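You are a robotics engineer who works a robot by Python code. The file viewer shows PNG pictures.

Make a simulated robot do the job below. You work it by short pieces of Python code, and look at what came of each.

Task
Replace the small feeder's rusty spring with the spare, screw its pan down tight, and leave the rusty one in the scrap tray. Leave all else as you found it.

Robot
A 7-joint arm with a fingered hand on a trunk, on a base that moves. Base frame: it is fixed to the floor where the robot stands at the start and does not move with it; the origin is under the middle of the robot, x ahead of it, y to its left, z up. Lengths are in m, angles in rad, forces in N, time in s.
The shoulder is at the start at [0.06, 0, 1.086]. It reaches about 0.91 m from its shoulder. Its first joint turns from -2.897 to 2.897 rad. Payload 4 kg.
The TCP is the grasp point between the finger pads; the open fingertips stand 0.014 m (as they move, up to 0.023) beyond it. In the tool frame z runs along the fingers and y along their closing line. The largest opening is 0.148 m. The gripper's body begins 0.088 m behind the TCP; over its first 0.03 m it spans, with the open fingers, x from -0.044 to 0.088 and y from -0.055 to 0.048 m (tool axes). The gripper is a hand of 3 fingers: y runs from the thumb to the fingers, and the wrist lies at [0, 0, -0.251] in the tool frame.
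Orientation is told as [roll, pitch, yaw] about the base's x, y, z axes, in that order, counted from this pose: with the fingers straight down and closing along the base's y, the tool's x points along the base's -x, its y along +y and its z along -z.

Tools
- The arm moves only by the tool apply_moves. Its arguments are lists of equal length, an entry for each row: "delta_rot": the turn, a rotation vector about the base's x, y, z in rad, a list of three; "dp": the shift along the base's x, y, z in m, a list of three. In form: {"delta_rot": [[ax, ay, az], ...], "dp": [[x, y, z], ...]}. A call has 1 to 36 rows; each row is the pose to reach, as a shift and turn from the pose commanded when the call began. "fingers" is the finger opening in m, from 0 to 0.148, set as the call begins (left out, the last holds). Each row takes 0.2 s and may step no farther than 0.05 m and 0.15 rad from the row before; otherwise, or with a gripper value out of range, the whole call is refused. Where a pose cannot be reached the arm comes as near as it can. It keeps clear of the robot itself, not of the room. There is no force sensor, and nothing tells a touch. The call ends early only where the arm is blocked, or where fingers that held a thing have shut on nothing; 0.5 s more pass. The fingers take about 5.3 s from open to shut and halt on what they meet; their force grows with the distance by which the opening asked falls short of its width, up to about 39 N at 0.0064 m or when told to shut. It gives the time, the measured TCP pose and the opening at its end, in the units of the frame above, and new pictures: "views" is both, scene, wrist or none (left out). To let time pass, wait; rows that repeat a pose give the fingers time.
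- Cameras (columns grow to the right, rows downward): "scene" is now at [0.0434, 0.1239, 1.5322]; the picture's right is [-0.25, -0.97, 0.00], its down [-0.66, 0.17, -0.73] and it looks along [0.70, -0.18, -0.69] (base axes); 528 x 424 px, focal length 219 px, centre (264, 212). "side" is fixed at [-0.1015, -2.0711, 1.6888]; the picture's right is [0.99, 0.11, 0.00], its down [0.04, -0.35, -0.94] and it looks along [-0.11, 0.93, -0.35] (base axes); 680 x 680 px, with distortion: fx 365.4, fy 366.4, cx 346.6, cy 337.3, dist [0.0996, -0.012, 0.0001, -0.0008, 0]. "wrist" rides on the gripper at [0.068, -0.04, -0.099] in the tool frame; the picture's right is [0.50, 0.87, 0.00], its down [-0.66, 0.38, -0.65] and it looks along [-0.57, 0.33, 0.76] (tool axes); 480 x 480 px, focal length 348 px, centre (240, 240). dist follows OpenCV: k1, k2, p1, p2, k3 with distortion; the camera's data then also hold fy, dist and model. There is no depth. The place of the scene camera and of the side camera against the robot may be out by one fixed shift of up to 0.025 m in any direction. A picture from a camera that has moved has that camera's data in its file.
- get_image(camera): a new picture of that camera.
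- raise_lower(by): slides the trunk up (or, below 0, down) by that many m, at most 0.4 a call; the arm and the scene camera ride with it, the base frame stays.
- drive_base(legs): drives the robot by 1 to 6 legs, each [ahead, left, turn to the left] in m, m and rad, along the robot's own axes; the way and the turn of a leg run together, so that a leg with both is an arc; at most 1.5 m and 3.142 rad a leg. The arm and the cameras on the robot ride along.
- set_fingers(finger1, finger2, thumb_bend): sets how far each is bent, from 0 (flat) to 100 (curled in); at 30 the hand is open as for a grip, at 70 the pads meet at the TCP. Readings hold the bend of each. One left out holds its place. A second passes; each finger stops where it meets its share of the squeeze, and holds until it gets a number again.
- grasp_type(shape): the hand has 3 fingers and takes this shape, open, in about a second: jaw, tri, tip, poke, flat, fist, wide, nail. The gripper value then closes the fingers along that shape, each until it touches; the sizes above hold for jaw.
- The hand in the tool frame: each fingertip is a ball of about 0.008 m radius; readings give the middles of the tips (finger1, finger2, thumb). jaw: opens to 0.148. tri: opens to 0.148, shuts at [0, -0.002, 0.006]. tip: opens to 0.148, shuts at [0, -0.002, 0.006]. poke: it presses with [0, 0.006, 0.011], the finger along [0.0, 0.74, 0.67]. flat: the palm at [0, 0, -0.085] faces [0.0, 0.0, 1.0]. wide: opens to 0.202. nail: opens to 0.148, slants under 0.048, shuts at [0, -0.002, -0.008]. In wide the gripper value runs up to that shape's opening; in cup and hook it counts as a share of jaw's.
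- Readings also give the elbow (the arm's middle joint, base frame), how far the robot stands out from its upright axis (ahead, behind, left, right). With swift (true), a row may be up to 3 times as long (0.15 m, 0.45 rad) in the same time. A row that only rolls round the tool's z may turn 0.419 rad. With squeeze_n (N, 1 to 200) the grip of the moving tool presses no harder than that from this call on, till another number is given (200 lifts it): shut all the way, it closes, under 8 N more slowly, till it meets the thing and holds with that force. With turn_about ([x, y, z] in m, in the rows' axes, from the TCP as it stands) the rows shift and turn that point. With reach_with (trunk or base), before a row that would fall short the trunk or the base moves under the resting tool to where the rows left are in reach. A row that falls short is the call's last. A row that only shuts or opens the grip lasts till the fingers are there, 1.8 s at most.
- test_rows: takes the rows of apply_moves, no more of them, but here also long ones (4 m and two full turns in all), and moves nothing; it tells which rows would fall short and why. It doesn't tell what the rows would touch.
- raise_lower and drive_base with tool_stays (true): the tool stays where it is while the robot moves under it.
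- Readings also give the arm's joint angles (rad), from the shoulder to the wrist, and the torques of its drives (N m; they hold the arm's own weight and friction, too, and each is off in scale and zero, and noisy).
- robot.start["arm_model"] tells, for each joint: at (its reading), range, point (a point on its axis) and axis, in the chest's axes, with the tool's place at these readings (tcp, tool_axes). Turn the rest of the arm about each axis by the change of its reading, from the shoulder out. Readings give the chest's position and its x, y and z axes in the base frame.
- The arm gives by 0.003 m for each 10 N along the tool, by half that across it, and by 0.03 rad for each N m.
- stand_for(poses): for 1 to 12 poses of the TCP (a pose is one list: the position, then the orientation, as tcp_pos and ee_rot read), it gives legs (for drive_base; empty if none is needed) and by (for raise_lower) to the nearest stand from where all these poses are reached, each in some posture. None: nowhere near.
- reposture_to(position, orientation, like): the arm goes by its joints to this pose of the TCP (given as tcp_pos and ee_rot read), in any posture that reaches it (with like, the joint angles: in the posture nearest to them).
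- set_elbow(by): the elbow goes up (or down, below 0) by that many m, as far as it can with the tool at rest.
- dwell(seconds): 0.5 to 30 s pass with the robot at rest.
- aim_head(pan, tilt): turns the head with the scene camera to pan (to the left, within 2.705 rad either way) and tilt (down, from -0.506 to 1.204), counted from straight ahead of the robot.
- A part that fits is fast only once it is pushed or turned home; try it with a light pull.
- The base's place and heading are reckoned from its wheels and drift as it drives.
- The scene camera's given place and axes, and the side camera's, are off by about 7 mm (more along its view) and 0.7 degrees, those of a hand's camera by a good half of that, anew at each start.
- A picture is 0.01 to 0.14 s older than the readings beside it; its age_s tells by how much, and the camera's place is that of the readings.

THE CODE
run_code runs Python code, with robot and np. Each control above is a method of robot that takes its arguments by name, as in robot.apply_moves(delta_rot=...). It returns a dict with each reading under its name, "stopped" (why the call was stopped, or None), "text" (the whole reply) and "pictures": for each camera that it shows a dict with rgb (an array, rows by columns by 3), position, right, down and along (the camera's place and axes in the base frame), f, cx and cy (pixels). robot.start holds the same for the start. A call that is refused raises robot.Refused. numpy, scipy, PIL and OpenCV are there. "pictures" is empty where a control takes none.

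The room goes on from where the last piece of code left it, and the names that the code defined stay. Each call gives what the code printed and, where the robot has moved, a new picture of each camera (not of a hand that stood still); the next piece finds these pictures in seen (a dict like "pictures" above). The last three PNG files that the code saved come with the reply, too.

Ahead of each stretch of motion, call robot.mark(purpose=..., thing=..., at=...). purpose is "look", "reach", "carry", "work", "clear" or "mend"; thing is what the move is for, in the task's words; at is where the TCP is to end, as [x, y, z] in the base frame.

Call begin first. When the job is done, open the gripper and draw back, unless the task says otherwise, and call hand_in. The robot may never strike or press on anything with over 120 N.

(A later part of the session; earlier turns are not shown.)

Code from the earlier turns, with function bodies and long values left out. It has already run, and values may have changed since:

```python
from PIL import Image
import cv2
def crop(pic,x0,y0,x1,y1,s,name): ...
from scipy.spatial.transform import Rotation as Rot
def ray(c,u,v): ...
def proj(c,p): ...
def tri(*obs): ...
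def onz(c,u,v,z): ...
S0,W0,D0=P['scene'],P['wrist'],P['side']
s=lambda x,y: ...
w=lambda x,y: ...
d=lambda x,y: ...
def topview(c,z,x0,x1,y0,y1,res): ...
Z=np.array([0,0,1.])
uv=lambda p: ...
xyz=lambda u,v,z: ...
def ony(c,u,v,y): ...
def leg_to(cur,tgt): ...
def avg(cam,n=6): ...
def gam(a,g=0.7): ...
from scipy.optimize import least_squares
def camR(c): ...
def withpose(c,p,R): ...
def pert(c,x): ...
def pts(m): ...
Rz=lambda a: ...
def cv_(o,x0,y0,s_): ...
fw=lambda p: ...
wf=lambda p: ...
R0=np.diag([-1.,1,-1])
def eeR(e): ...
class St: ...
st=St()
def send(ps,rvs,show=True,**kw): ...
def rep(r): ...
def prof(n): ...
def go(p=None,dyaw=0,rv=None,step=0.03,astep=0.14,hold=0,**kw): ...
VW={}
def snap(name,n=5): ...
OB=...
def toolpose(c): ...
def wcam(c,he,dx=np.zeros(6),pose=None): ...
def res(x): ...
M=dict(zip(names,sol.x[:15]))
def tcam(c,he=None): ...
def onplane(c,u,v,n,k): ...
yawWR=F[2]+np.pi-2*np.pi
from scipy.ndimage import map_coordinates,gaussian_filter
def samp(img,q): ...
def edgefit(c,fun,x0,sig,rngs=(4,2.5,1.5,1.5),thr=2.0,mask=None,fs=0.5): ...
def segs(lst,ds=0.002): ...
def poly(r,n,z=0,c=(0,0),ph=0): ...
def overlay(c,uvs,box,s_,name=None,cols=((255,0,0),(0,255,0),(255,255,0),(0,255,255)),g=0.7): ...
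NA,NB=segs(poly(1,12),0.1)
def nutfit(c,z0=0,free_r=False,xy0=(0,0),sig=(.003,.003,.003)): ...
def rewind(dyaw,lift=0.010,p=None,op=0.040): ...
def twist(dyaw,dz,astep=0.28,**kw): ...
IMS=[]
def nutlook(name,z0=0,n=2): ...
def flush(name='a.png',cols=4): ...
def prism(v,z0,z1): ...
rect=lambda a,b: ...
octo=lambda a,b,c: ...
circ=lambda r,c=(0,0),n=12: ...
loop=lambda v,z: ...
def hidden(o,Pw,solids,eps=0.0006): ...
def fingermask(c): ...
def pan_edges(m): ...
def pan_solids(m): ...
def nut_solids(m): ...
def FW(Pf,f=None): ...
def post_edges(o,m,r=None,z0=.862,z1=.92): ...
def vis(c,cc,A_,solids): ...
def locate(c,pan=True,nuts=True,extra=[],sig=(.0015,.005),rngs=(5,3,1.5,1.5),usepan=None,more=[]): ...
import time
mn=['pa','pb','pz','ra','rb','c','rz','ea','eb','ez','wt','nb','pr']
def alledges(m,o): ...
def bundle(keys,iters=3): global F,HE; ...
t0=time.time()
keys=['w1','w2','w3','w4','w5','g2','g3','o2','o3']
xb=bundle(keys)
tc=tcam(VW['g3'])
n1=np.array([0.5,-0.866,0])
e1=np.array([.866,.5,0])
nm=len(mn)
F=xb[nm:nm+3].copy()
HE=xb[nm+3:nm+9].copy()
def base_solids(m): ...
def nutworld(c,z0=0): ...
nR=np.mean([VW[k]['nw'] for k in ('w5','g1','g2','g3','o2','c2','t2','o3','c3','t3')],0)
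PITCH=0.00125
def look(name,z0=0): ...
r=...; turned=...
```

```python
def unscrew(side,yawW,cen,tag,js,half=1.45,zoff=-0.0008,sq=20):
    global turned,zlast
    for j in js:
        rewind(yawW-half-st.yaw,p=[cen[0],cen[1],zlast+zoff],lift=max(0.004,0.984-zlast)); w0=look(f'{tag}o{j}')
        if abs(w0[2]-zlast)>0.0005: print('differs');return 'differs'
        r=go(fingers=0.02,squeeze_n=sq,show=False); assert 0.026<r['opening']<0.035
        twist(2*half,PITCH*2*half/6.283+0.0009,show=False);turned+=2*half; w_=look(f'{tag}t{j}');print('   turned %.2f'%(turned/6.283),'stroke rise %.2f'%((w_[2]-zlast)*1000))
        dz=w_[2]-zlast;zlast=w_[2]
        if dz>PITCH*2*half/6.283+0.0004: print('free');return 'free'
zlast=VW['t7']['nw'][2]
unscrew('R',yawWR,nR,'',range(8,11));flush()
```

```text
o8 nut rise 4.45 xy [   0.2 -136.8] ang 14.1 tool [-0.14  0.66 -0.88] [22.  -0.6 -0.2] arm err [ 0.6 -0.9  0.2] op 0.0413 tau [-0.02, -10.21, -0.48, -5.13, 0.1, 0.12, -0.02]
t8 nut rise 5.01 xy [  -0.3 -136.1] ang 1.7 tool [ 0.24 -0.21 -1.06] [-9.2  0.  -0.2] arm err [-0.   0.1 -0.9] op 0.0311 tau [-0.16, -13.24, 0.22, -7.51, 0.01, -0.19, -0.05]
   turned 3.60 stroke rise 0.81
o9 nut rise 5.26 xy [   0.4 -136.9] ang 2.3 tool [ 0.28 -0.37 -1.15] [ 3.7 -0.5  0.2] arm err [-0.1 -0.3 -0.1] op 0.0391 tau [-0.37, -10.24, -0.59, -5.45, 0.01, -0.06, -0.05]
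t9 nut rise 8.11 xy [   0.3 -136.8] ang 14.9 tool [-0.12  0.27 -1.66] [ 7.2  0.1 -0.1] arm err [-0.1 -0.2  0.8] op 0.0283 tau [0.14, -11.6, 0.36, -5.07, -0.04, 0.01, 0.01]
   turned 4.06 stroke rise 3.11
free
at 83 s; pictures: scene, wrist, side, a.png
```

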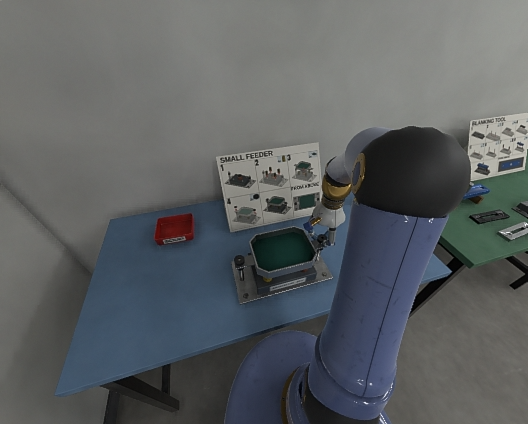

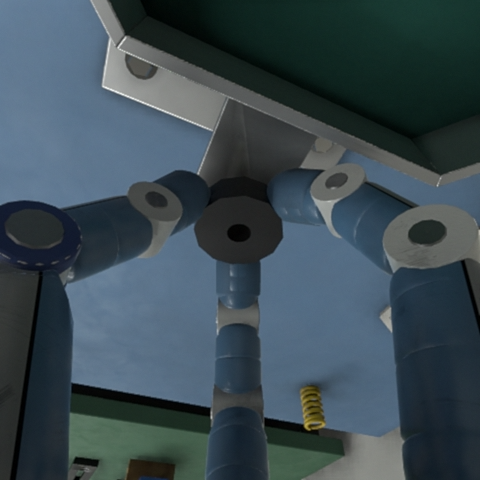

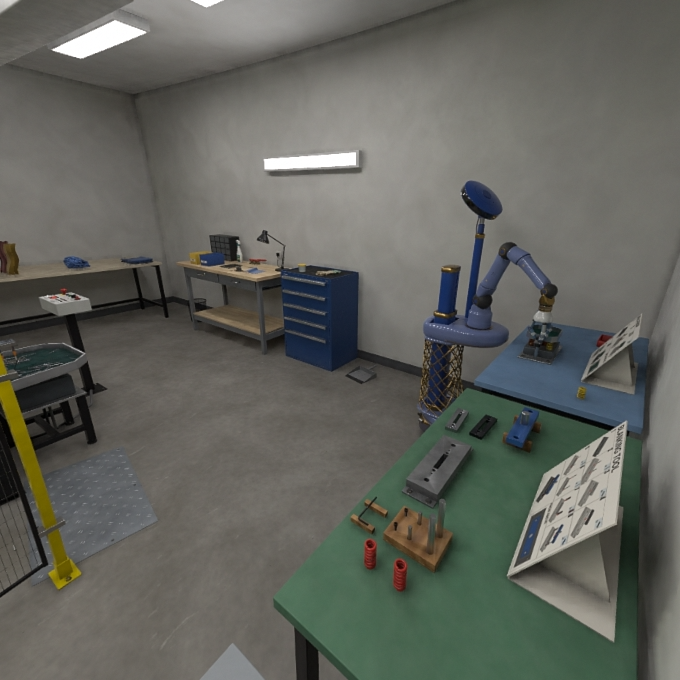

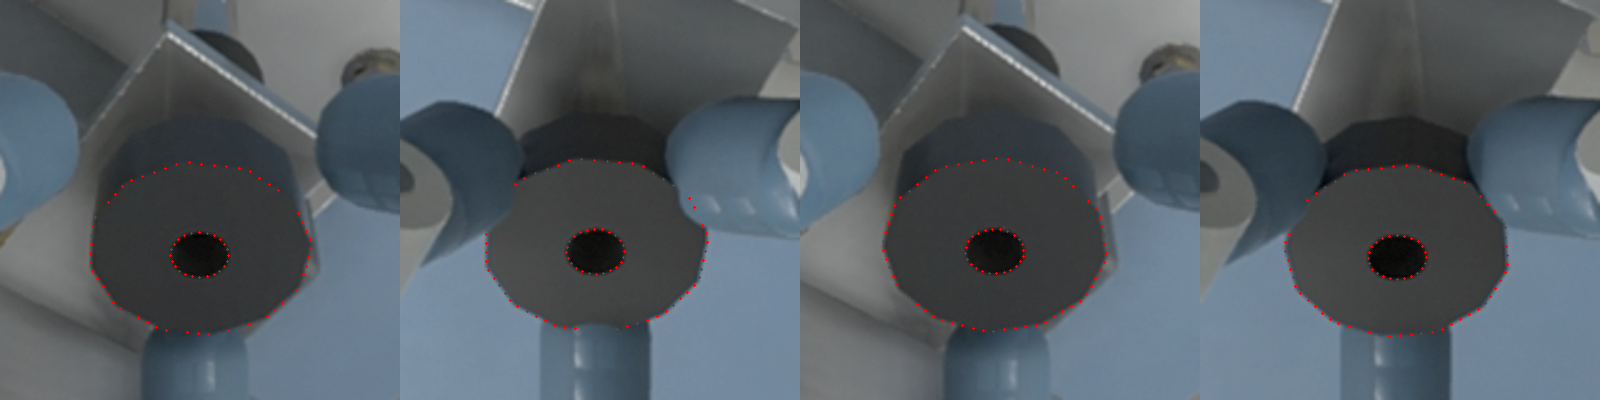

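```python
def lcam(c): return wcam(c,HE,pose=(c['tp'],c['tR']))
for k in ('w1','w2','w3','w4','w5'): locate(VW[k])
def edgepts(c,p0,p1,n=20,rg=5):
    img=gaussian_filter(255*(c['rgb']/255.)**0.7,(0.6,0.6,0));p0=np.array(p0,float);p1=np.array(p1,float);t=(p1-p0)/np.linalg.norm(p1-p0);nn=np.array([-t[1],t[0]])
    a=p0+np.linspace(0,1,n)[:,None]*(p1-p0);ss=np.arange(-rg,rg+.01,.1);q=a[:,None]+ss[None,:,None]*nn
    g=np.linalg.norm(samp(img,q+.6*nn)-samp(img,q-.6*nn),axis=-1);return a+ss[g.argmax(1)][:,None]*nn
E_={'w1':((392,5),(460,62)),'w2':((74,5),(10,108)),'w3':((200,226),(315,214)),'w4':((385,258),(350,290)),'w5':((370,252),(270,311))}
rows=[]
for k,(p0,p1) in E_.items():
    cc=lcam(VW[k]);q=edgepts(VW[k],p0,p1)
    a=np.array([wf(onz(cc,*u_,0.85)) for u_ in q]);b=np.array([wf(onz(cc,*u_,0.86)) for u_ in q])
    print(k,np.median(a,0),np.median((b-a)[:,0])/.01,a[:,0].std());rows.append((np.median(a[:,0]),np.median(a[:,1]),np.median((b-a)[:,0])/.01))
rows=np.array(rows);so=np.linalg.lstsq(np.c_[np.ones(5),rows[:,1],-rows[:,2]],rows[:,0],rcond=None);print(so[0],so[1])
print('sheet corner',tri((lcam(VW['w1']),300-1073/4,480-1146/4),(lcam(VW['w2']),295,269)))
tc=tcam(VW['t9']);x=VW['t9']['nut']
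uvs=[proj(tc,(NA*.016)@Rz(x[3]).T+x[:3]+[0,0,h]) for h in (.016,.018)]
a=overlay(VW['t9'],uvs,(190,160,290,270),7,g=.5)
c=VW['o9'];x=c['nut'];uvs=[proj(tc,(NA*.016)@Rz(x[3]).T+x[:3]+[0,0,h]) for h in (.016,.018)]
b=overlay(c,uvs,(190,130,290,240),7,g=.5)
Image.fromarray(np.hstack([a,b])).save('a.png')
crop(gam(W0['rgb']),180,240,250,300,12,'b.png')
```

```text
w1 [-0.17   0.028  0.85 ] 0.06524605183785698 0.0003412242898009885
w2 [-0.1702 -0.2729  0.85  ] 0.1931558649873627 0.00018328195720861314
w3 [-0.1699 -0.1316  0.85  ] 0.7922510407157232 0.0020668727450523054
w4 [-0.2193 -0.0059  0.85  ] 0.9224931476923326 0.003621380435928587
w5 [-0.1696 -0.0757  0.85  ] 1.0301324287807792 0.0005073413866727185
[-0.1753 -0.0633  0.0171] [0.0014]
sheet corner (array([ 0.8118, -0.3298,  0.8557]), [array([-0.4,  0.6]), array([-0.3, -0.6])])
at 83 s; pictures: a.png, b.png
```

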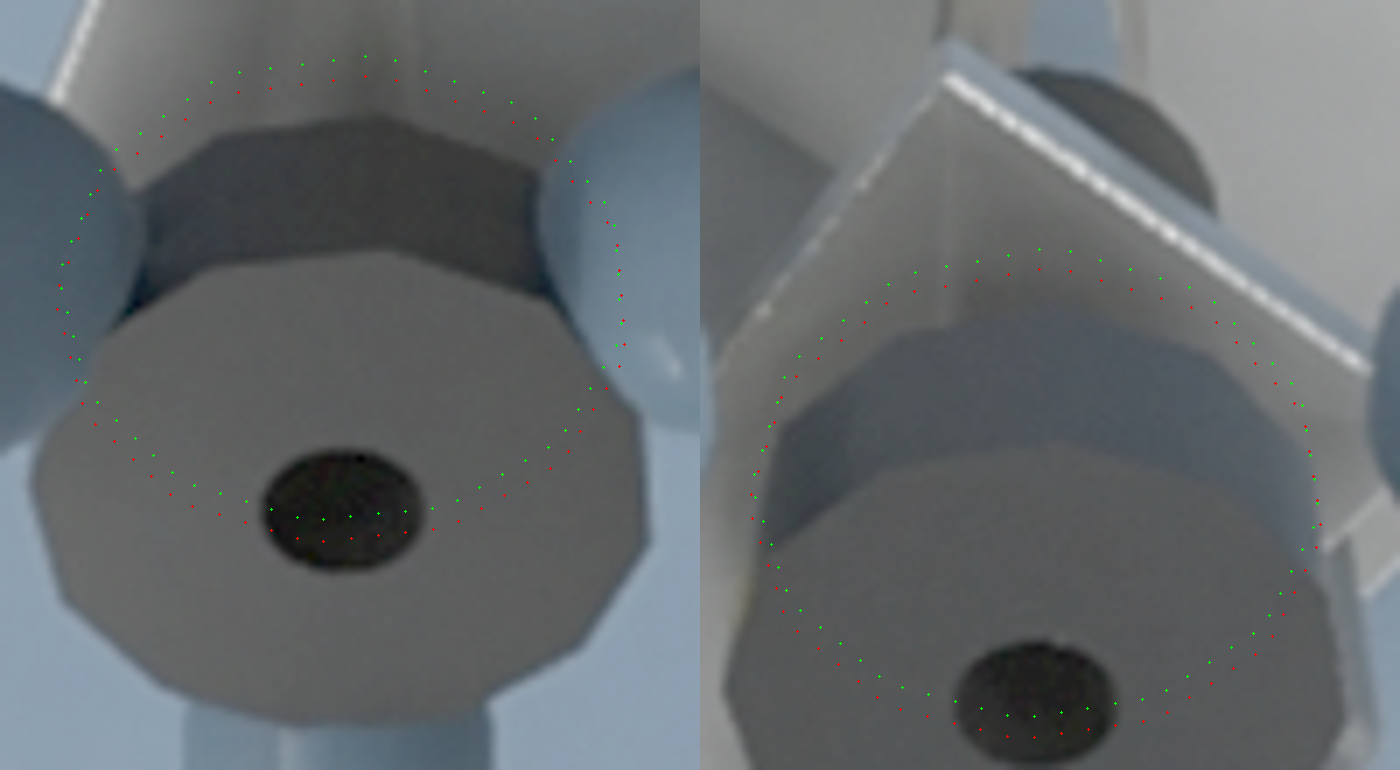

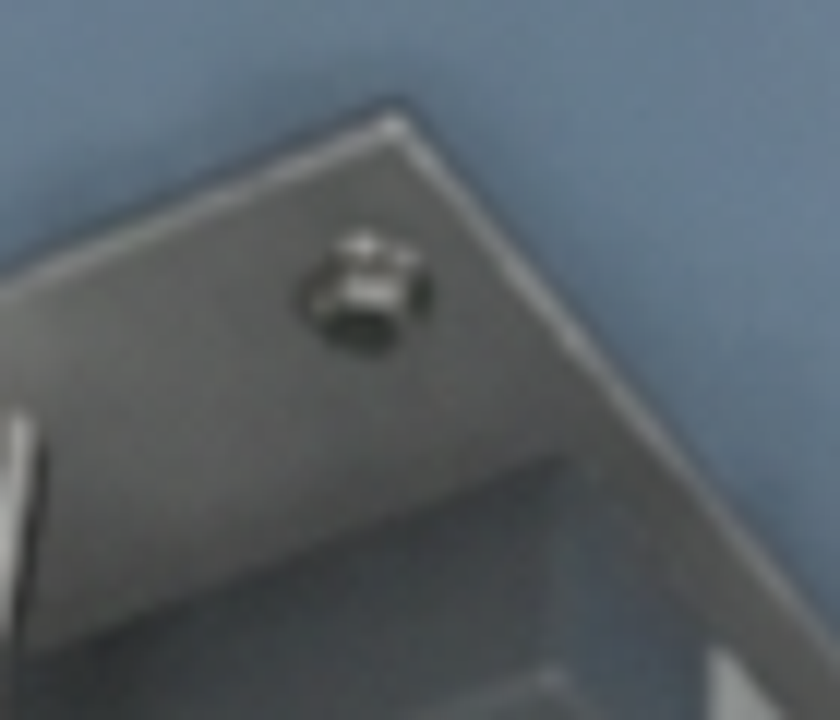

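```python
ZT=0.8514
def path(wps,steps,rv=(0,0,0),rad=0.03,rspan=(0,1),astep=0.14,dry=False,**kw):
    """rounded polyline from st.p through wps; steps = row length near each point (incl. start)"""
    Pp=[st.p.copy()]+[np.array(p,float) for p in wps];rv=np.array(rv,float)
    rads=[rad]*(len(Pp)-2) if np.isscalar(rad) else rad
    D=[Pp[0]];mark=[0]
    for i in range(1,len(Pp)-1):
        a,b,c=Pp[i-1:i+2];la,lb=np.linalg.norm(b-a),np.linalg.norm(c-b)
        ra=min(rads[i-1],la*(1 if i==1 else .5));rb=min(rads[i-1],lb*(1 if i==len(Pp)-2 else .5))
        p0=b+(a-b)/la*ra;p1=b+(c-b)/lb*rb
        D+=list(np.linspace(D[-1],p0,30)[1:])
        for j,t in enumerate(np.linspace(0,1,21)[1:]):
            D.append((1-t)**2*p0+2*t*(1-t)*b+t*t*p1)
            if j==9: mark.append(len(D)-1)
    D+=list(np.linspace(D[-1],Pp[-1],30)[1:]);mark.append(len(D)-1);D=np.array(D)
    sL=np.r_[0,np.cumsum(np.linalg.norm(np.diff(D,axis=0),axis=1)+1e-9)];v=np.interp(sL,sL[mark],steps)
    fr=np.clip((sL/sL[-1]-rspan[0])/(rspan[1]-rspan[0]),0,1)
    T=np.r_[0,np.cumsum(np.maximum(np.diff(sL)/((v[1:]+v[:-1])/2),np.diff(fr)*np.linalg.norm(rv)/astep))]
    n=int(np.ceil(T[-1]));tt=np.arange(1,n+1)/n*T[-1]
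    ps=np.stack([np.interp(tt,T,D[:,i]) for i in range(3)],1);rvs=np.interp(tt,T,fr)[:,None]*rv
    if dry: return robot.test_rows(dp=(ps-st.p).tolist(),delta_rot=rvs.tolist())['text'],n
    return send(ps,rvs,**kw)
parkR=fw([-0.075,-0.25,0.8687])
robot.mark(purpose='carry',thing="right thumb nut of the pan",at=parkR.tolist())
hi=1.02
path([[st.p[0],st.p[1],hi],[parkR[0],parkR[1],hi],parkR+[0,0,0.012]],[.005,.02,.035,.012],rv=[0,0,0.2],rad=[0.02,0.06],rspan=(.15,.8))
c=snap('pR',3);x,j=nutfit(c,-.0015);print(x[:3]*1000,np.degrees(x[3:6]))
p,R,i=locate(c);print(p-st.p,i['n'],i['med'],i['sd'])
overlay(c,[i['uv'][i['ok']],j['uv'][j['ok']]],(0,0,480,480),2,'a.png');
```

```text
t 86.5 tcp [0.5742, -0.1479, 0.8812] err mm [0.7 0.8 0.5] rot err [-0.     0.004  0.001] open 0.0283 bend [64.0, 63.0, 62.0]  
   q [0.782, 0.487, 0.005, 1.997, -0.012, 0.66, -0.855] tau [-0.35, -13.33, 0.2, -4.16, -0.01, 0.02, 0.01] trunk 0.069
[-0.0328  0.2413 -1.7987] [ 7.3357  0.1112 -0.0183]
[0.0001 0.0001 0.0002] 4 0.050356820853708184 [0.0013 0.0008 0.0015 0.005  0.005  0.0049]
at 86 s; pictures: scene, wrist, side, a.png
```

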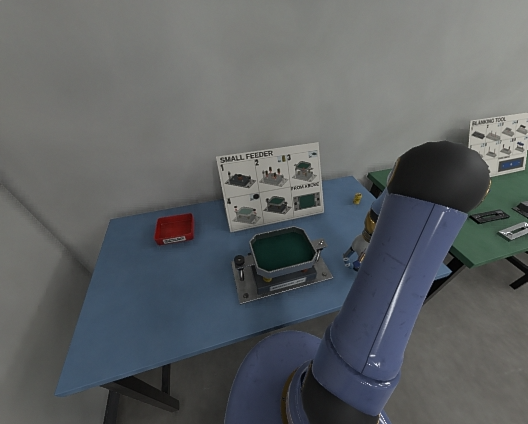

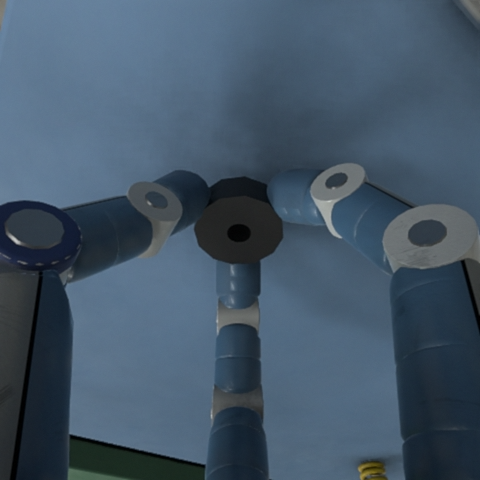

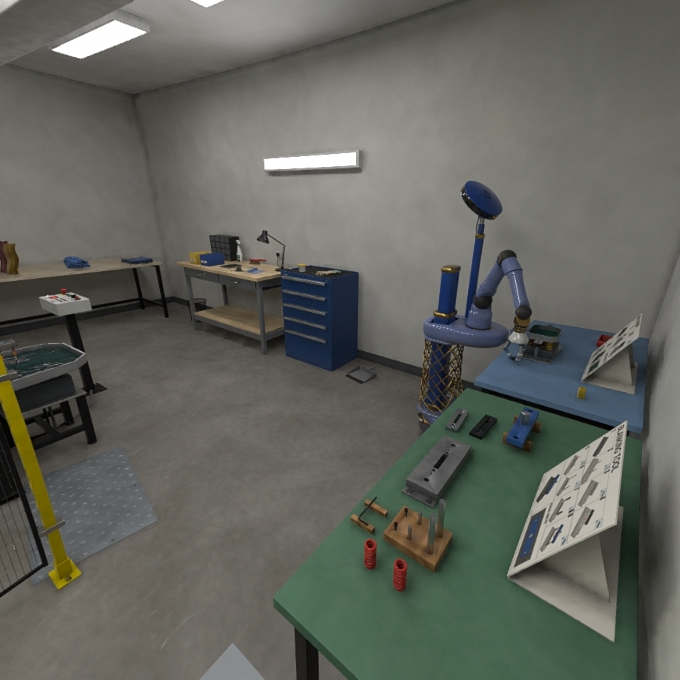

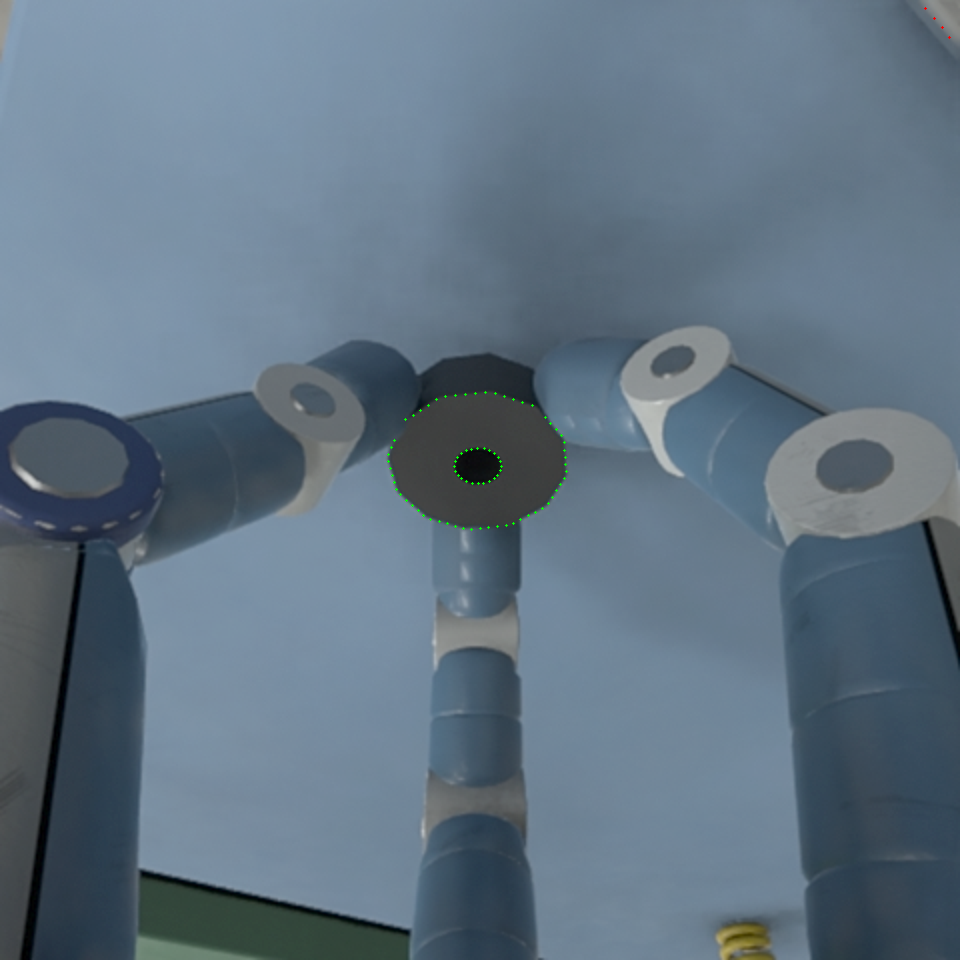

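```python
S2=avg('scene',4)
go(parkR-[0,0,0.0005],step=0.005)
c=snap('pR2',2);x,j=nutfit(c,-.0015);print(x[:3]*1000,np.degrees(x[3:6]))
robot.mark(purpose='clear',thing="right thumb nut of the pan",at=st.p.tolist())
go(fingers=0.044)
c=snap('pR3',3);x,j=nutfit(c,0);print(x[:3]*1000,np.degrees(x[3:6]),j['med']);p,R=toolpose(c);nutR_park=p+R@R0@x[:3];print(nutR_park,wf(nutR_park))
crop(gam(S2['rgb']),290,180,380,280,10,'a.png')
```

```text
t 87.5 tcp [0.5737, -0.1482, 0.8673] err mm [ 0.2  0.5 -0.9] rot err [-0.002  0.004  0.001] open 0.0285 bend [64.0, 63.0, 62.0]  
   q [0.782, 0.515, 0.005, 2.002, -0.012, 0.625, -0.855] tau [-0.09, -13.34, 0.15, -4.04, 0.0, 0.01, -0.01] trunk 0.069
[ 0.1447  0.3686 -1.9643] [ 6.5315 -0.2152  0.171 ]
t 88.7 tcp [0.5736, -0.1481, 0.8676] err mm [ 0.1  0.6 -0.6] rot err [-0.002  0.004  0.001] open 0.043 bend [58.0, 59.0, 58.0]  
   q [0.782, 0.515, 0.005, 2.002, -0.012, 0.625, -0.855] tau [-0.18, -13.11, 0.06, -4.15, -0.03, 0.08, 0.01] trunk 0.069
[ 0.4771  0.2429 -0.4509] [ 5.9874 -0.5379 -0.0089] 0.14157776482895024
[ 0.574  -0.1481  0.8683] [-0.0749 -0.2492  0.8683]
at 89 s; pictures: scene, wrist, side, a.png
```

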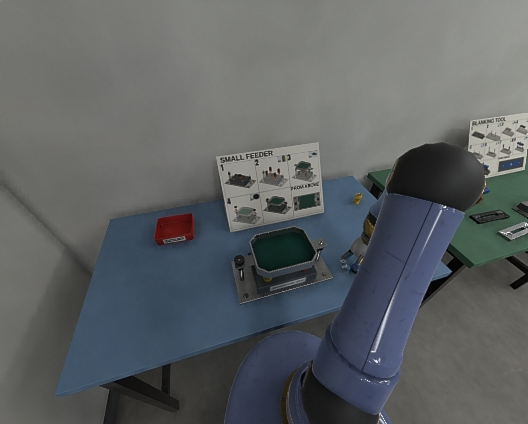

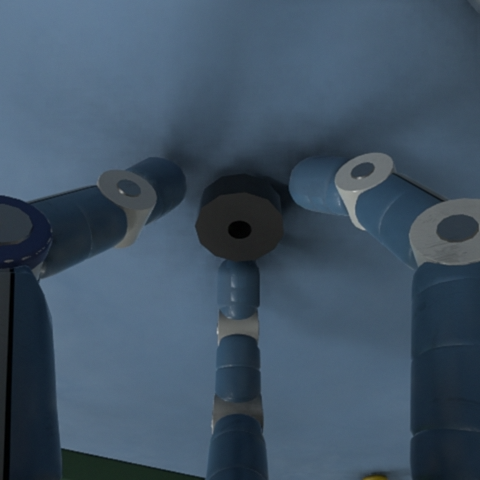

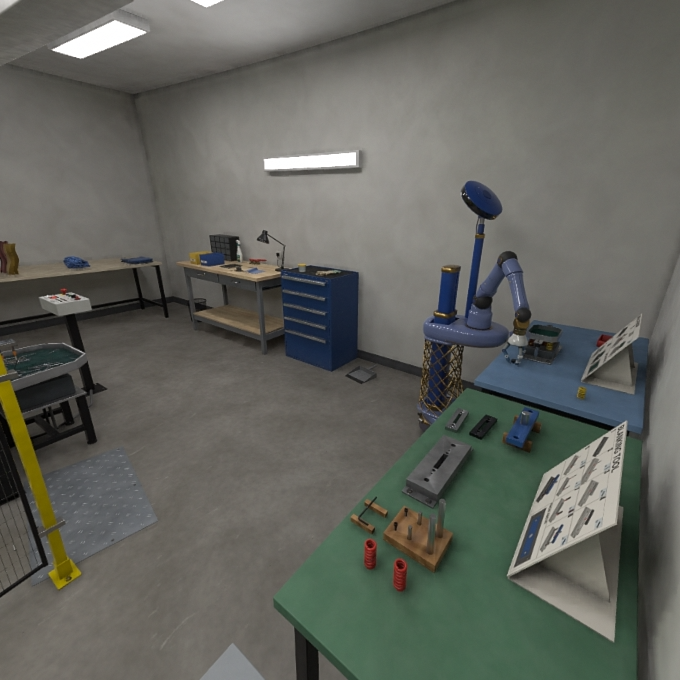

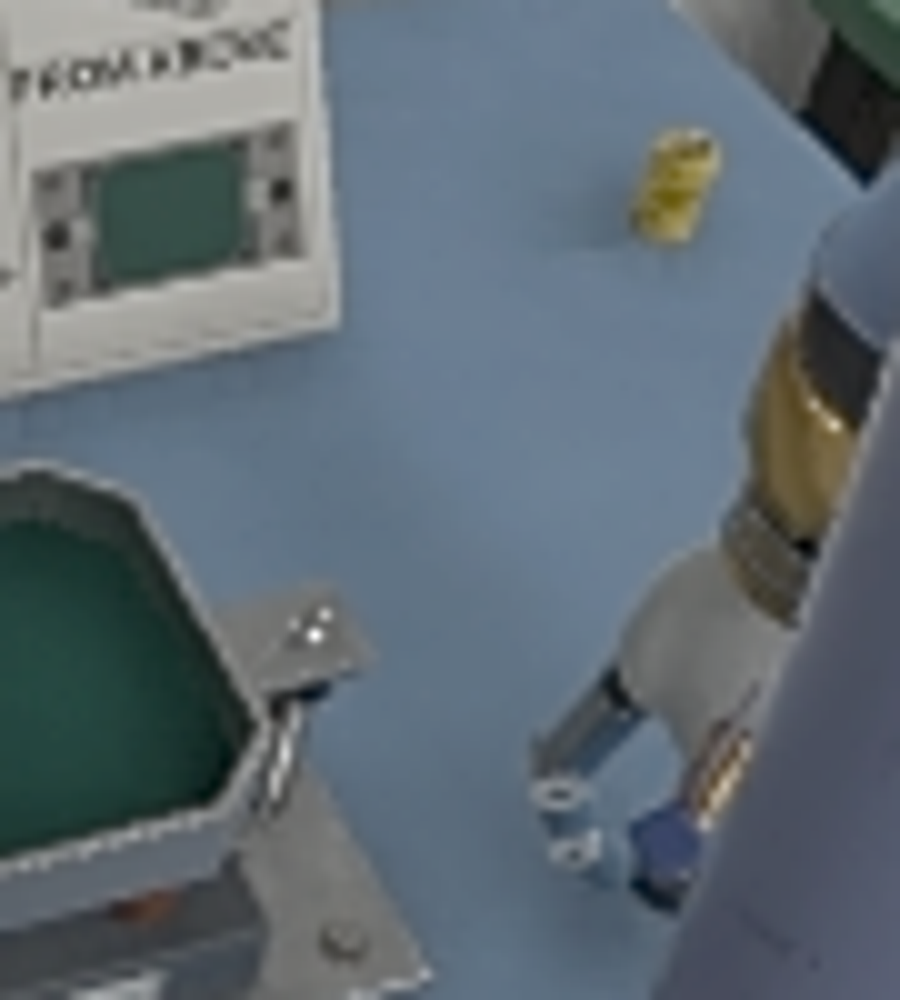

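```python
ZT=0.8505
nL=fw([0,0.1365,M['nz']]);yawWL=F[2]
robot.mark(purpose='reach',thing="left thumb nut of the pan",at=nL.tolist())
hi=1.04
path([[st.p[0],st.p[1],hi],[nL[0],nL[1],hi],nL+[0,0,0.022]],[.012,.04,.04,.012],rv=[0,0,yawWL-1.4-st.yaw],rad=[0.08,0.04],rspan=(.15,.8))
c=snap('L0',3);w_=nutworld(c,0.022);print(w_,wf(w_),c['tp']-st.p,c['li']['med'],c['nj']['med'])
overlay(c,[c['li']['uv'][c['li']['ok']],c['nj']['uv'][c['nj']['ok']]],(0,0,480,480),2.4,'a.png');
```

```text
t 92.7 tcp [0.838, 0.1459, 0.9936] err mm [ 1.1  2.  -1.9] rot err [-0.002  0.002  0.002] open 0.0437 bend [58.0, 58.0, 58.0]  
   q [0.124, 0.209, 0.424, 2.018, -0.106, 0.937, 0.176] tau [0.22, -9.63, 0.68, -5.1, 0.08, 0.01, -0.02] trunk 0.069
[0.8376 0.144  0.9741] [0.0005 0.137  0.9741] [ 0.0043  0.0014 -0.0018] 0.19760257529615366 0.18221139212881898
at 93 s; pictures: scene, wrist, side, a.png
```

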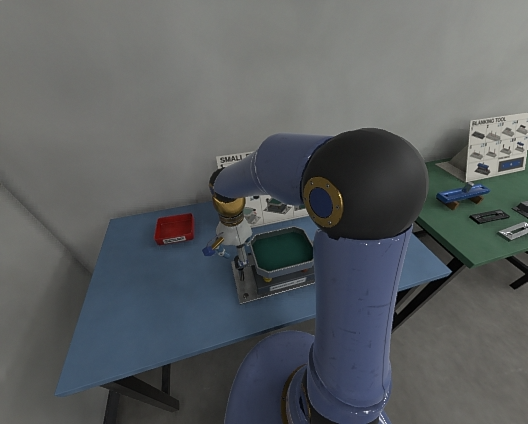

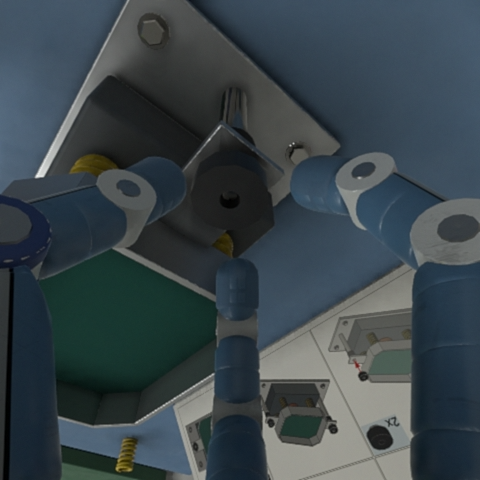

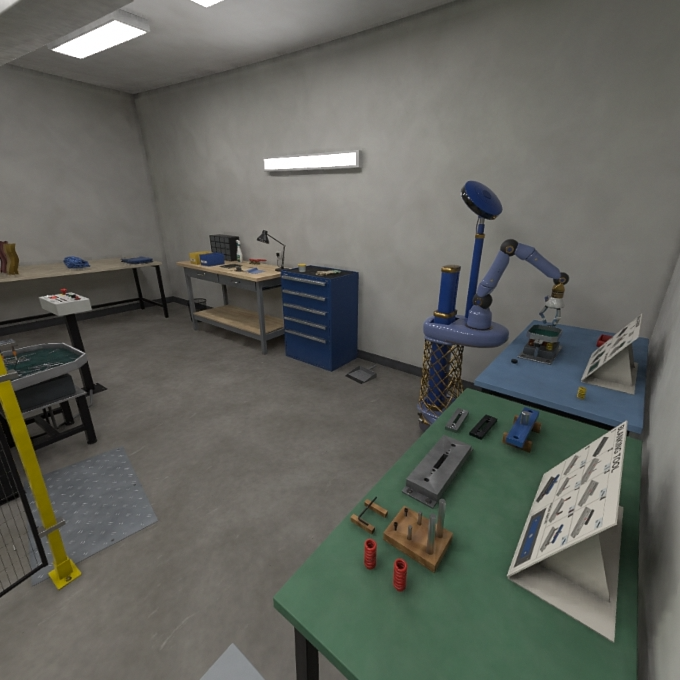

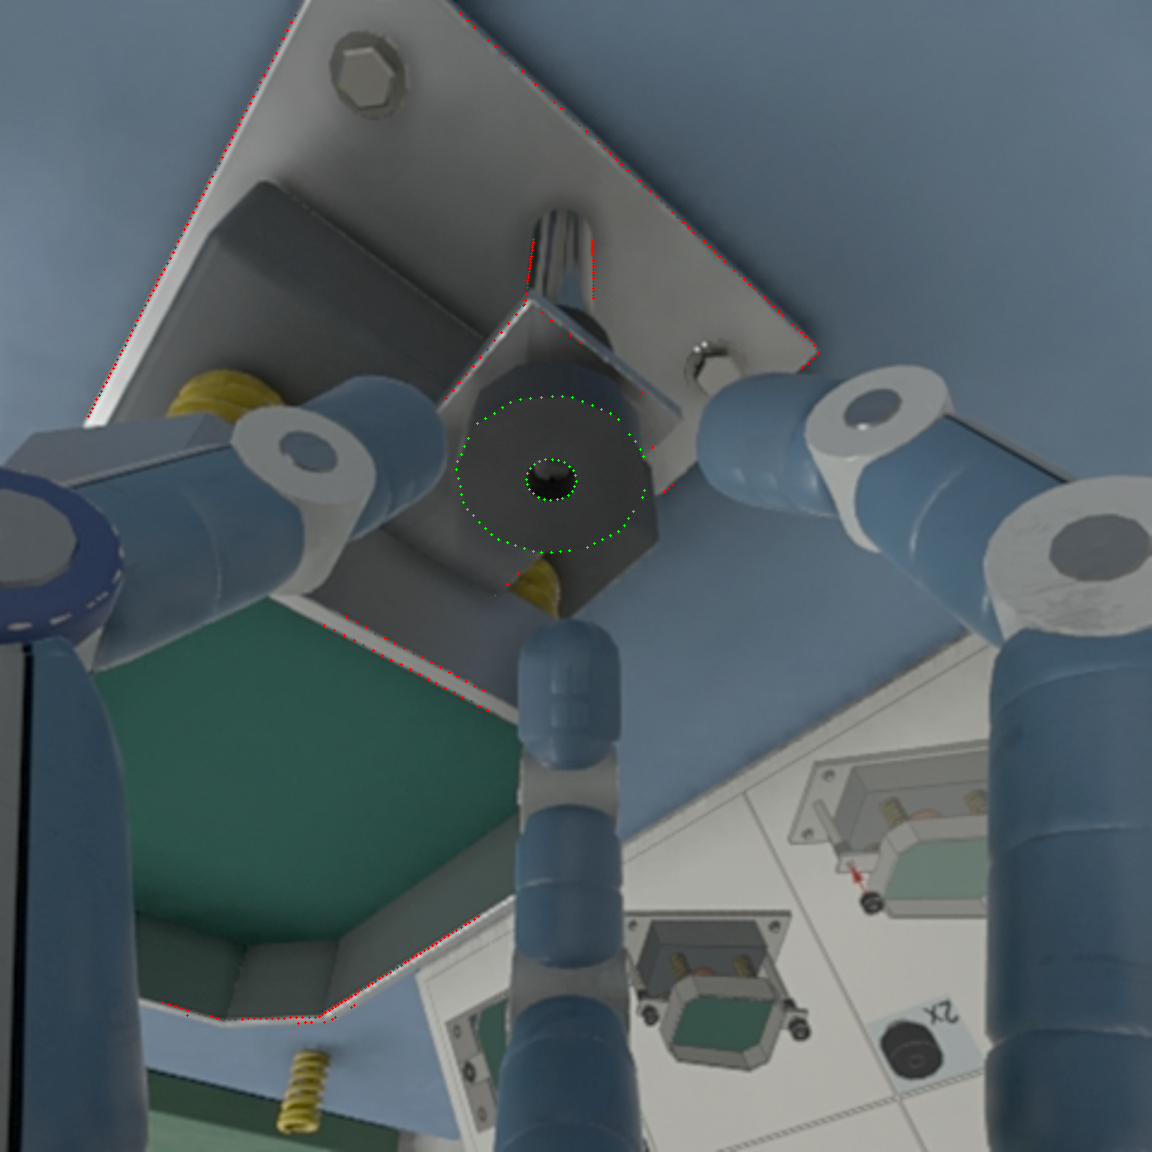

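```python
go(w_-[0.0038,0.0007,0.0],step=0.008)
w0=look('Lo1');c=VW['Lo1'];off=c['tp']-c['cp'];e=w0-[0,0,0.0008]-c['tp'];print('off',off,'corr',e)
assert np.linalg.norm(e)<0.003
robot.mark(purpose='work',thing="left thumb nut of the pan",at=(st.p+e).tolist())
r=go(st.p+e,fingers=0.02,squeeze_n=30,hold=1);look('Lc1');assert 0.026<r['opening']<0.035
twist(2.8,PITCH*2.8/6.283);turned=2.8;w_=look('Lt1');zlast=w_[2];flush()
```

```text
t 93.7 tcp [0.8351, 0.1436, 0.9764] err mm [1.3 0.3 2.3] rot err [-0.002 -0.     0.005] open 0.0438 bend [58.0, 59.0, 58.0]  
   q [0.124, 0.229, 0.415, 2.056, -0.122, 0.878, 0.18] tau [0.19, -8.81, -0.1, -4.19, -0.29, 0.13, 0.08] trunk 0.069
Lo1 nut rise 0.19 xy [ -0.2 136.9] ang 28.8 tool [0.4  0.55 2.19] [10.2 -0.1 -0.4] arm err [2.5 0.9 1.7] op 0.0438 tau [0.19, -8.81, -0.1, -4.19, -0.29, 0.13, 0.08]
off [0.0025 0.0009 0.0017] corr [ 0.0006  0.0002 -0.003 ]
Traceback (most recent call last):
  File "code24", line 4, in <module>
    assert np.linalg.norm(e)<0.003
           ^^^^^^^^^^^^^^^^^^^^^^^
AssertionError
at 94 s; pictures: scene, wrist, side
```

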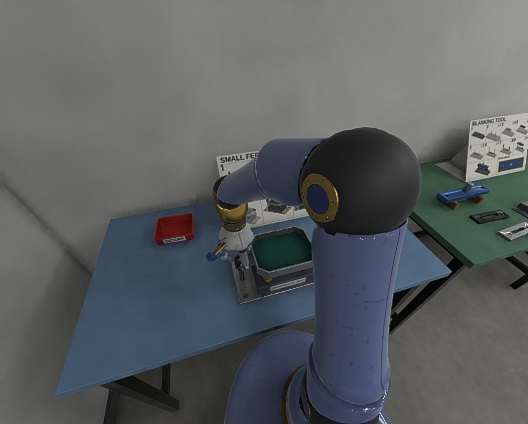

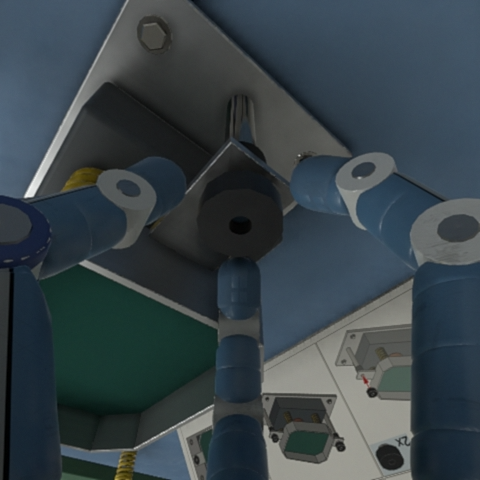

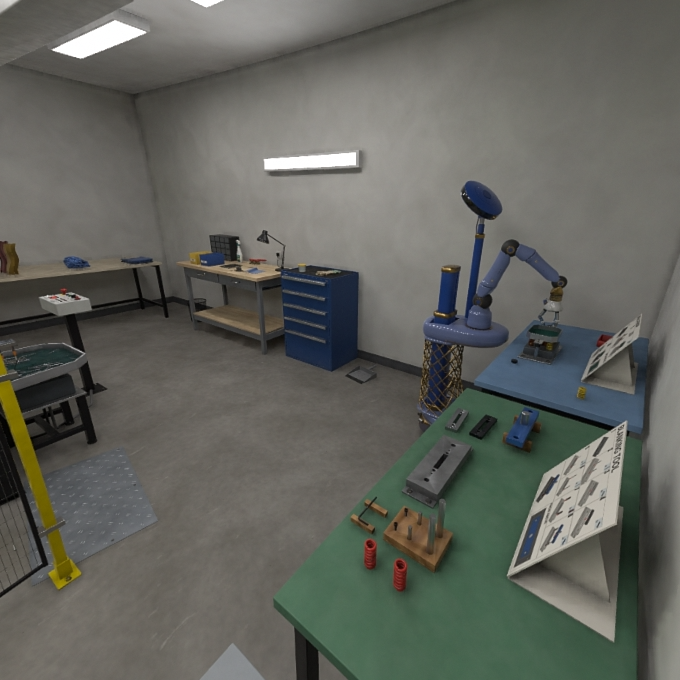

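```python
tg=st.p+[0.0009,0.0004,-0.0016]
robot.mark(purpose='work',thing="left thumb nut of the pan",at=tg.tolist())
r=go(tg,fingers=0.02,squeeze_n=30,hold=1);look('Lc1');assert 0.026<r['opening']<0.035 and VW['Lc1']['nut'][2]<0.0015
twist(2.8,PITCH*2.8/6.283);turned=2.8;w_=look('Lt1');zlast=w_[2];flush()
```

```text
t 95.1 tcp [0.8349, 0.1433, 0.9732] err mm [ 0.2 -0.4  0.7] rot err [0.    0.001 0.003] open 0.0289 bend [63.0, 64.0, 62.0]  
   q [0.124, 0.236, 0.414, 2.058, -0.122, 0.869, 0.18] tau [-0.04, -11.79, 0.87, -6.78, 0.14, 0.06, -0.01] trunk 0.069
Lc1 nut rise 0.76 xy [ -0.3 137.3] ang 28.2 tool [ 1.    0.01 -1.77] [10.8 -0.5  0.1] arm err [ 2.   0.1 -0.1] op 0.0289 tau [-0.04, -11.79, 0.87, -6.78, 0.14, 0.06, -0.01]
t 97.7 tcp [0.8354, 0.1434, 0.9737] err mm [ 0.7 -0.3  0.6] rot err [-0.     0.001  0.001] open 0.029 bend [64.0, 64.0, 62.0]  
   q [0.588, 0.347, 0.972, 2.058, -0.365, 0.915, -2.393] tau [-0.7, -9.76, 3.41, -5.58, 0.28, 0.4, -0.05] trunk 0.069
Lt1 nut rise 0.37 xy [  0.  136.6] ang 6.8 tool [-0.07  0.04 -0.71] [-17.5  -0.2  -0.6] arm err [2.3 0.1 0.1] op 0.029 tau [-0.7, -9.76, 3.41, -5.58, 0.28, 0.4, -0.05]
at 98 s; pictures: scene, wrist, side, a.png
```

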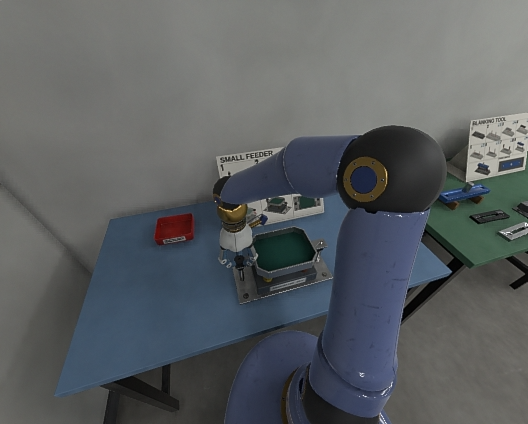

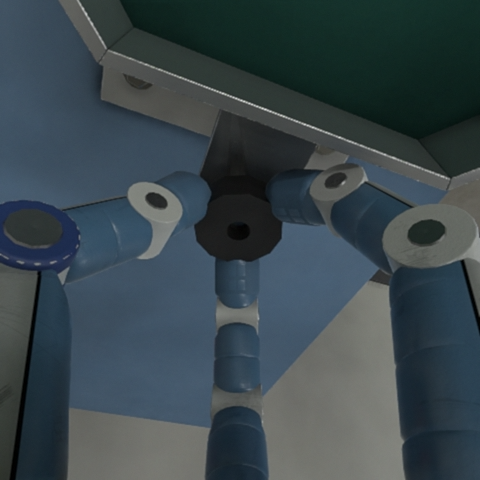

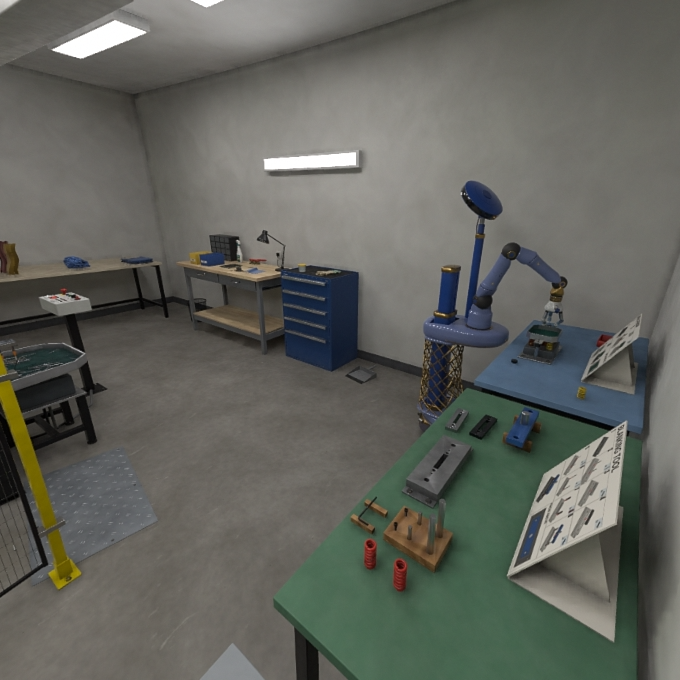

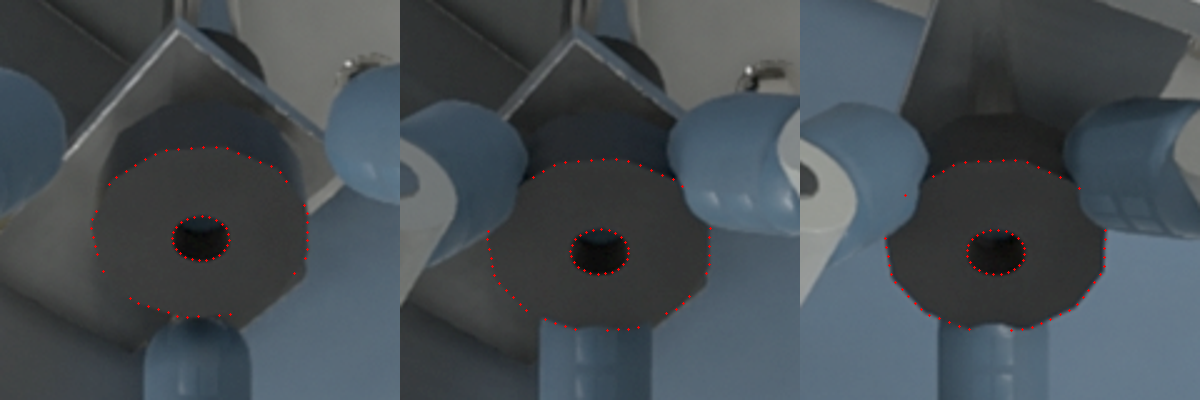

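```python
cenL=st.p.copy()
for j in range(2,10):
    zt=M['nz']+turned/6.283*PITCH
    rewind(yawWL-1.45-st.yaw,p=[cenL[0],cenL[1],zt-0.001],lift=max(0.004,0.984-zt)); w0=look(f'Lo{j}')
    if abs(w0[2]-zt)>0.0015 or np.linalg.norm(VW[f'Lo{j}']['nut'][:2])>0.002: print('differs');break
    r=go(fingers=0.02,squeeze_n=20,show=False); assert 0.026<r['opening']<0.035
    twist(2.9,PITCH*2.9/6.283+(0.0009 if j>=8 else 0.0002),show=False);turned+=2.9; w_=look(f'Lt{j}');print('   expected %.2f'%(turned/6.283*1.25))
    if w_[2]-M['nz']>turned/6.283*PITCH+0.0012: print('free');break
flush()
```

```text
Lo2 nut rise 1.15 xy [ -0.3 137.3] ang 7.3 tool [ 0.04  0.25 -1.78] [-1.2 -0.3  0.1] arm err [ 2.1  1.1 -0.2] op 0.0395 tau [0.77, -9.38, 0.36, -4.51, -0.28, 0.17, 0.02]
Lt2 nut rise 2.27 xy [  0.1 136.1] ang 28.9 tool [ 0.45  0.84 -1.63] [-6.6 -0.3 -0.2] arm err [ 3.1 -0.4  0.3] op 0.029 tau [0.52, -9.83, 2.6, -4.49, 0.02, 1.19, -0.07]
   expected 1.13
Lo3 nut rise 1.11 xy [  0.4 137.3] ang 28.9 tool [-0.36  1.02 -1.5 ] [ 7.3 -0.1 -0.1] arm err [ 2.1  1.4 -0.5] op 0.0404 tau [0.09, -9.1, 0.67, -4.72, -0.06, 0.08, 0.01]
Lt3 nut rise 0.63 xy [ -0.6 137.4] ang 12.1 tool [-0.39  0.43 -1.04] [-20.2  -0.2  -0.5] arm err [ 2.3  0.7 -1.3] op 0.0274 tau [-0.38, -9.12, 3.66, -5.66, 0.23, 0.24, -0.03]
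   expected 1.71
Lo4 nut rise 1.67 xy [  0.4 137.3] ang 12.4 tool [ 0.61  0.7  -2.28] [-6.5 -0.2 -0.1] arm err [ 2.1  0.4 -1.3] op 0.0405 tau [0.69, -9.52, -0.06, -4.13, -0.25, 0.32, 0.06]
Lt4 nut rise 1.85 xy [  0.4 137.1] ang 29.6 tool [ 0.33  0.02 -1.87] [-7.5 -0.1 -0.4] arm err [ 3.1  0.8 -1.5] op 0.0273 tau [0.37, -8.81, 2.81, -4.63, -0.06, 0.86, -0.04]
   expected 2.29
Lo5 nut rise 2.76 xy [  0.1 137.7] ang 0.1 tool [ 0.38  0.37 -2.32] [ 5.8 -0.3  0.3] arm err [ 2.4  0.9 -0.8] op 0.0392 tau [-0.12, -8.9, 0.42, -4.87, -0.19, 0.07, 0.01]
Lt5 nut rise 3.00 xy [ -0.2 136.4] ang 13.2 tool [-0.04  0.27 -1.52] [-21.2  -0.3  -0.5] arm err [ 2.2  0.  -0.6] op 0.0283 tau [0.13, -9.9, 3.37, -5.87, 0.03, 0.7, -0.05]
   expected 2.86
Lo6 nut rise 3.15 xy [  0.2 137.5] ang 13.4 tool [ 0.75 -0.08 -1.35] [22.5 -0.1 -0.2] arm err [ 2.7  0.2 -0.1] op 0.0396 tau [-0.01, -8.79, 0.26, -4.47, -0.2, 0.24, 0.05]
Lt6 nut rise 2.43 xy [ -0.6 137.3] ang 0.7 tool [ 0.2   0.14 -1.14] [21.3 -0.1 -0.2] arm err [ 2.4  1.3 -1.3] op 0.0278 tau [0.41, -9.25, 2.7, -5.11, -0.1, 0.04, -0.02]
   expected 3.44
Lo7 nut rise 3.76 xy [  0.1 137.6] ang 3.8 tool [ 0.97  0.74 -0.86] [ 2.1 -0.3  0. ] arm err [1.8 0.5 0.5] op 0.0409 tau [0.34, -9.31, 1.07, -4.52, 0.0, 0.07, 0.01]
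Lt7 nut rise 3.72 xy [  0.5 137.1] ang 14.2 tool [ 0.38  0.83 -0.57] [ 8.1 -0.2 -0.4] arm err [ 3.9  0.2 -0.1] op 0.028 tau [0.5, -9.18, 3.03, -4.09, -0.08, 0.81, -0.04]
   expected 4.02
Lo8 nut rise 4.08 xy [  0.2 137.5] ang 14.0 tool [ 0.93  0.83 -1.54] [21.9 -0.3  0.1] arm err [ 1.8  0.4 -0.5] op 0.0398 tau [-0.33, -8.48, 0.68, -4.88, -0.15, 0.07, 0.03]
Lt8 nut rise 4.13 xy [  0.5 137.2] ang 2.1 tool [ 0.21  0.28 -1.1 ] [20.   0.2 -0.4] arm err [ 3.3  0.5 -1.5] op 0.0275 tau [0.05, -9.33, 4.1, -6.43, 0.0, 0.01, -0.03]
   expected 4.60
Lo9 nut rise 4.81 xy [  0.1 137.6] ang 2.5 tool [ 0.74  0.01 -1.6 ] [ 3.2 -0.3 -0.2] arm err [ 2.6  0.3 -0.4] op 0.041 tau [-0.15, -9.52, 0.88, -4.78, 0.01, 0.14, 0.0]
Lt9 nut rise 6.77 xy [ -0.4 136.7] ang 15.9 tool [ 0.04 -0.03 -1.24] [ 6.6  0.7 -0.7] arm err [2.  0.6 0.5] op 0.0288 tau [0.39, -7.48, 2.81, -3.39, 0.0, 0.75, -0.02]
   expected 5.17
free
at 165 s; pictures: scene, wrist, side, a.png
```

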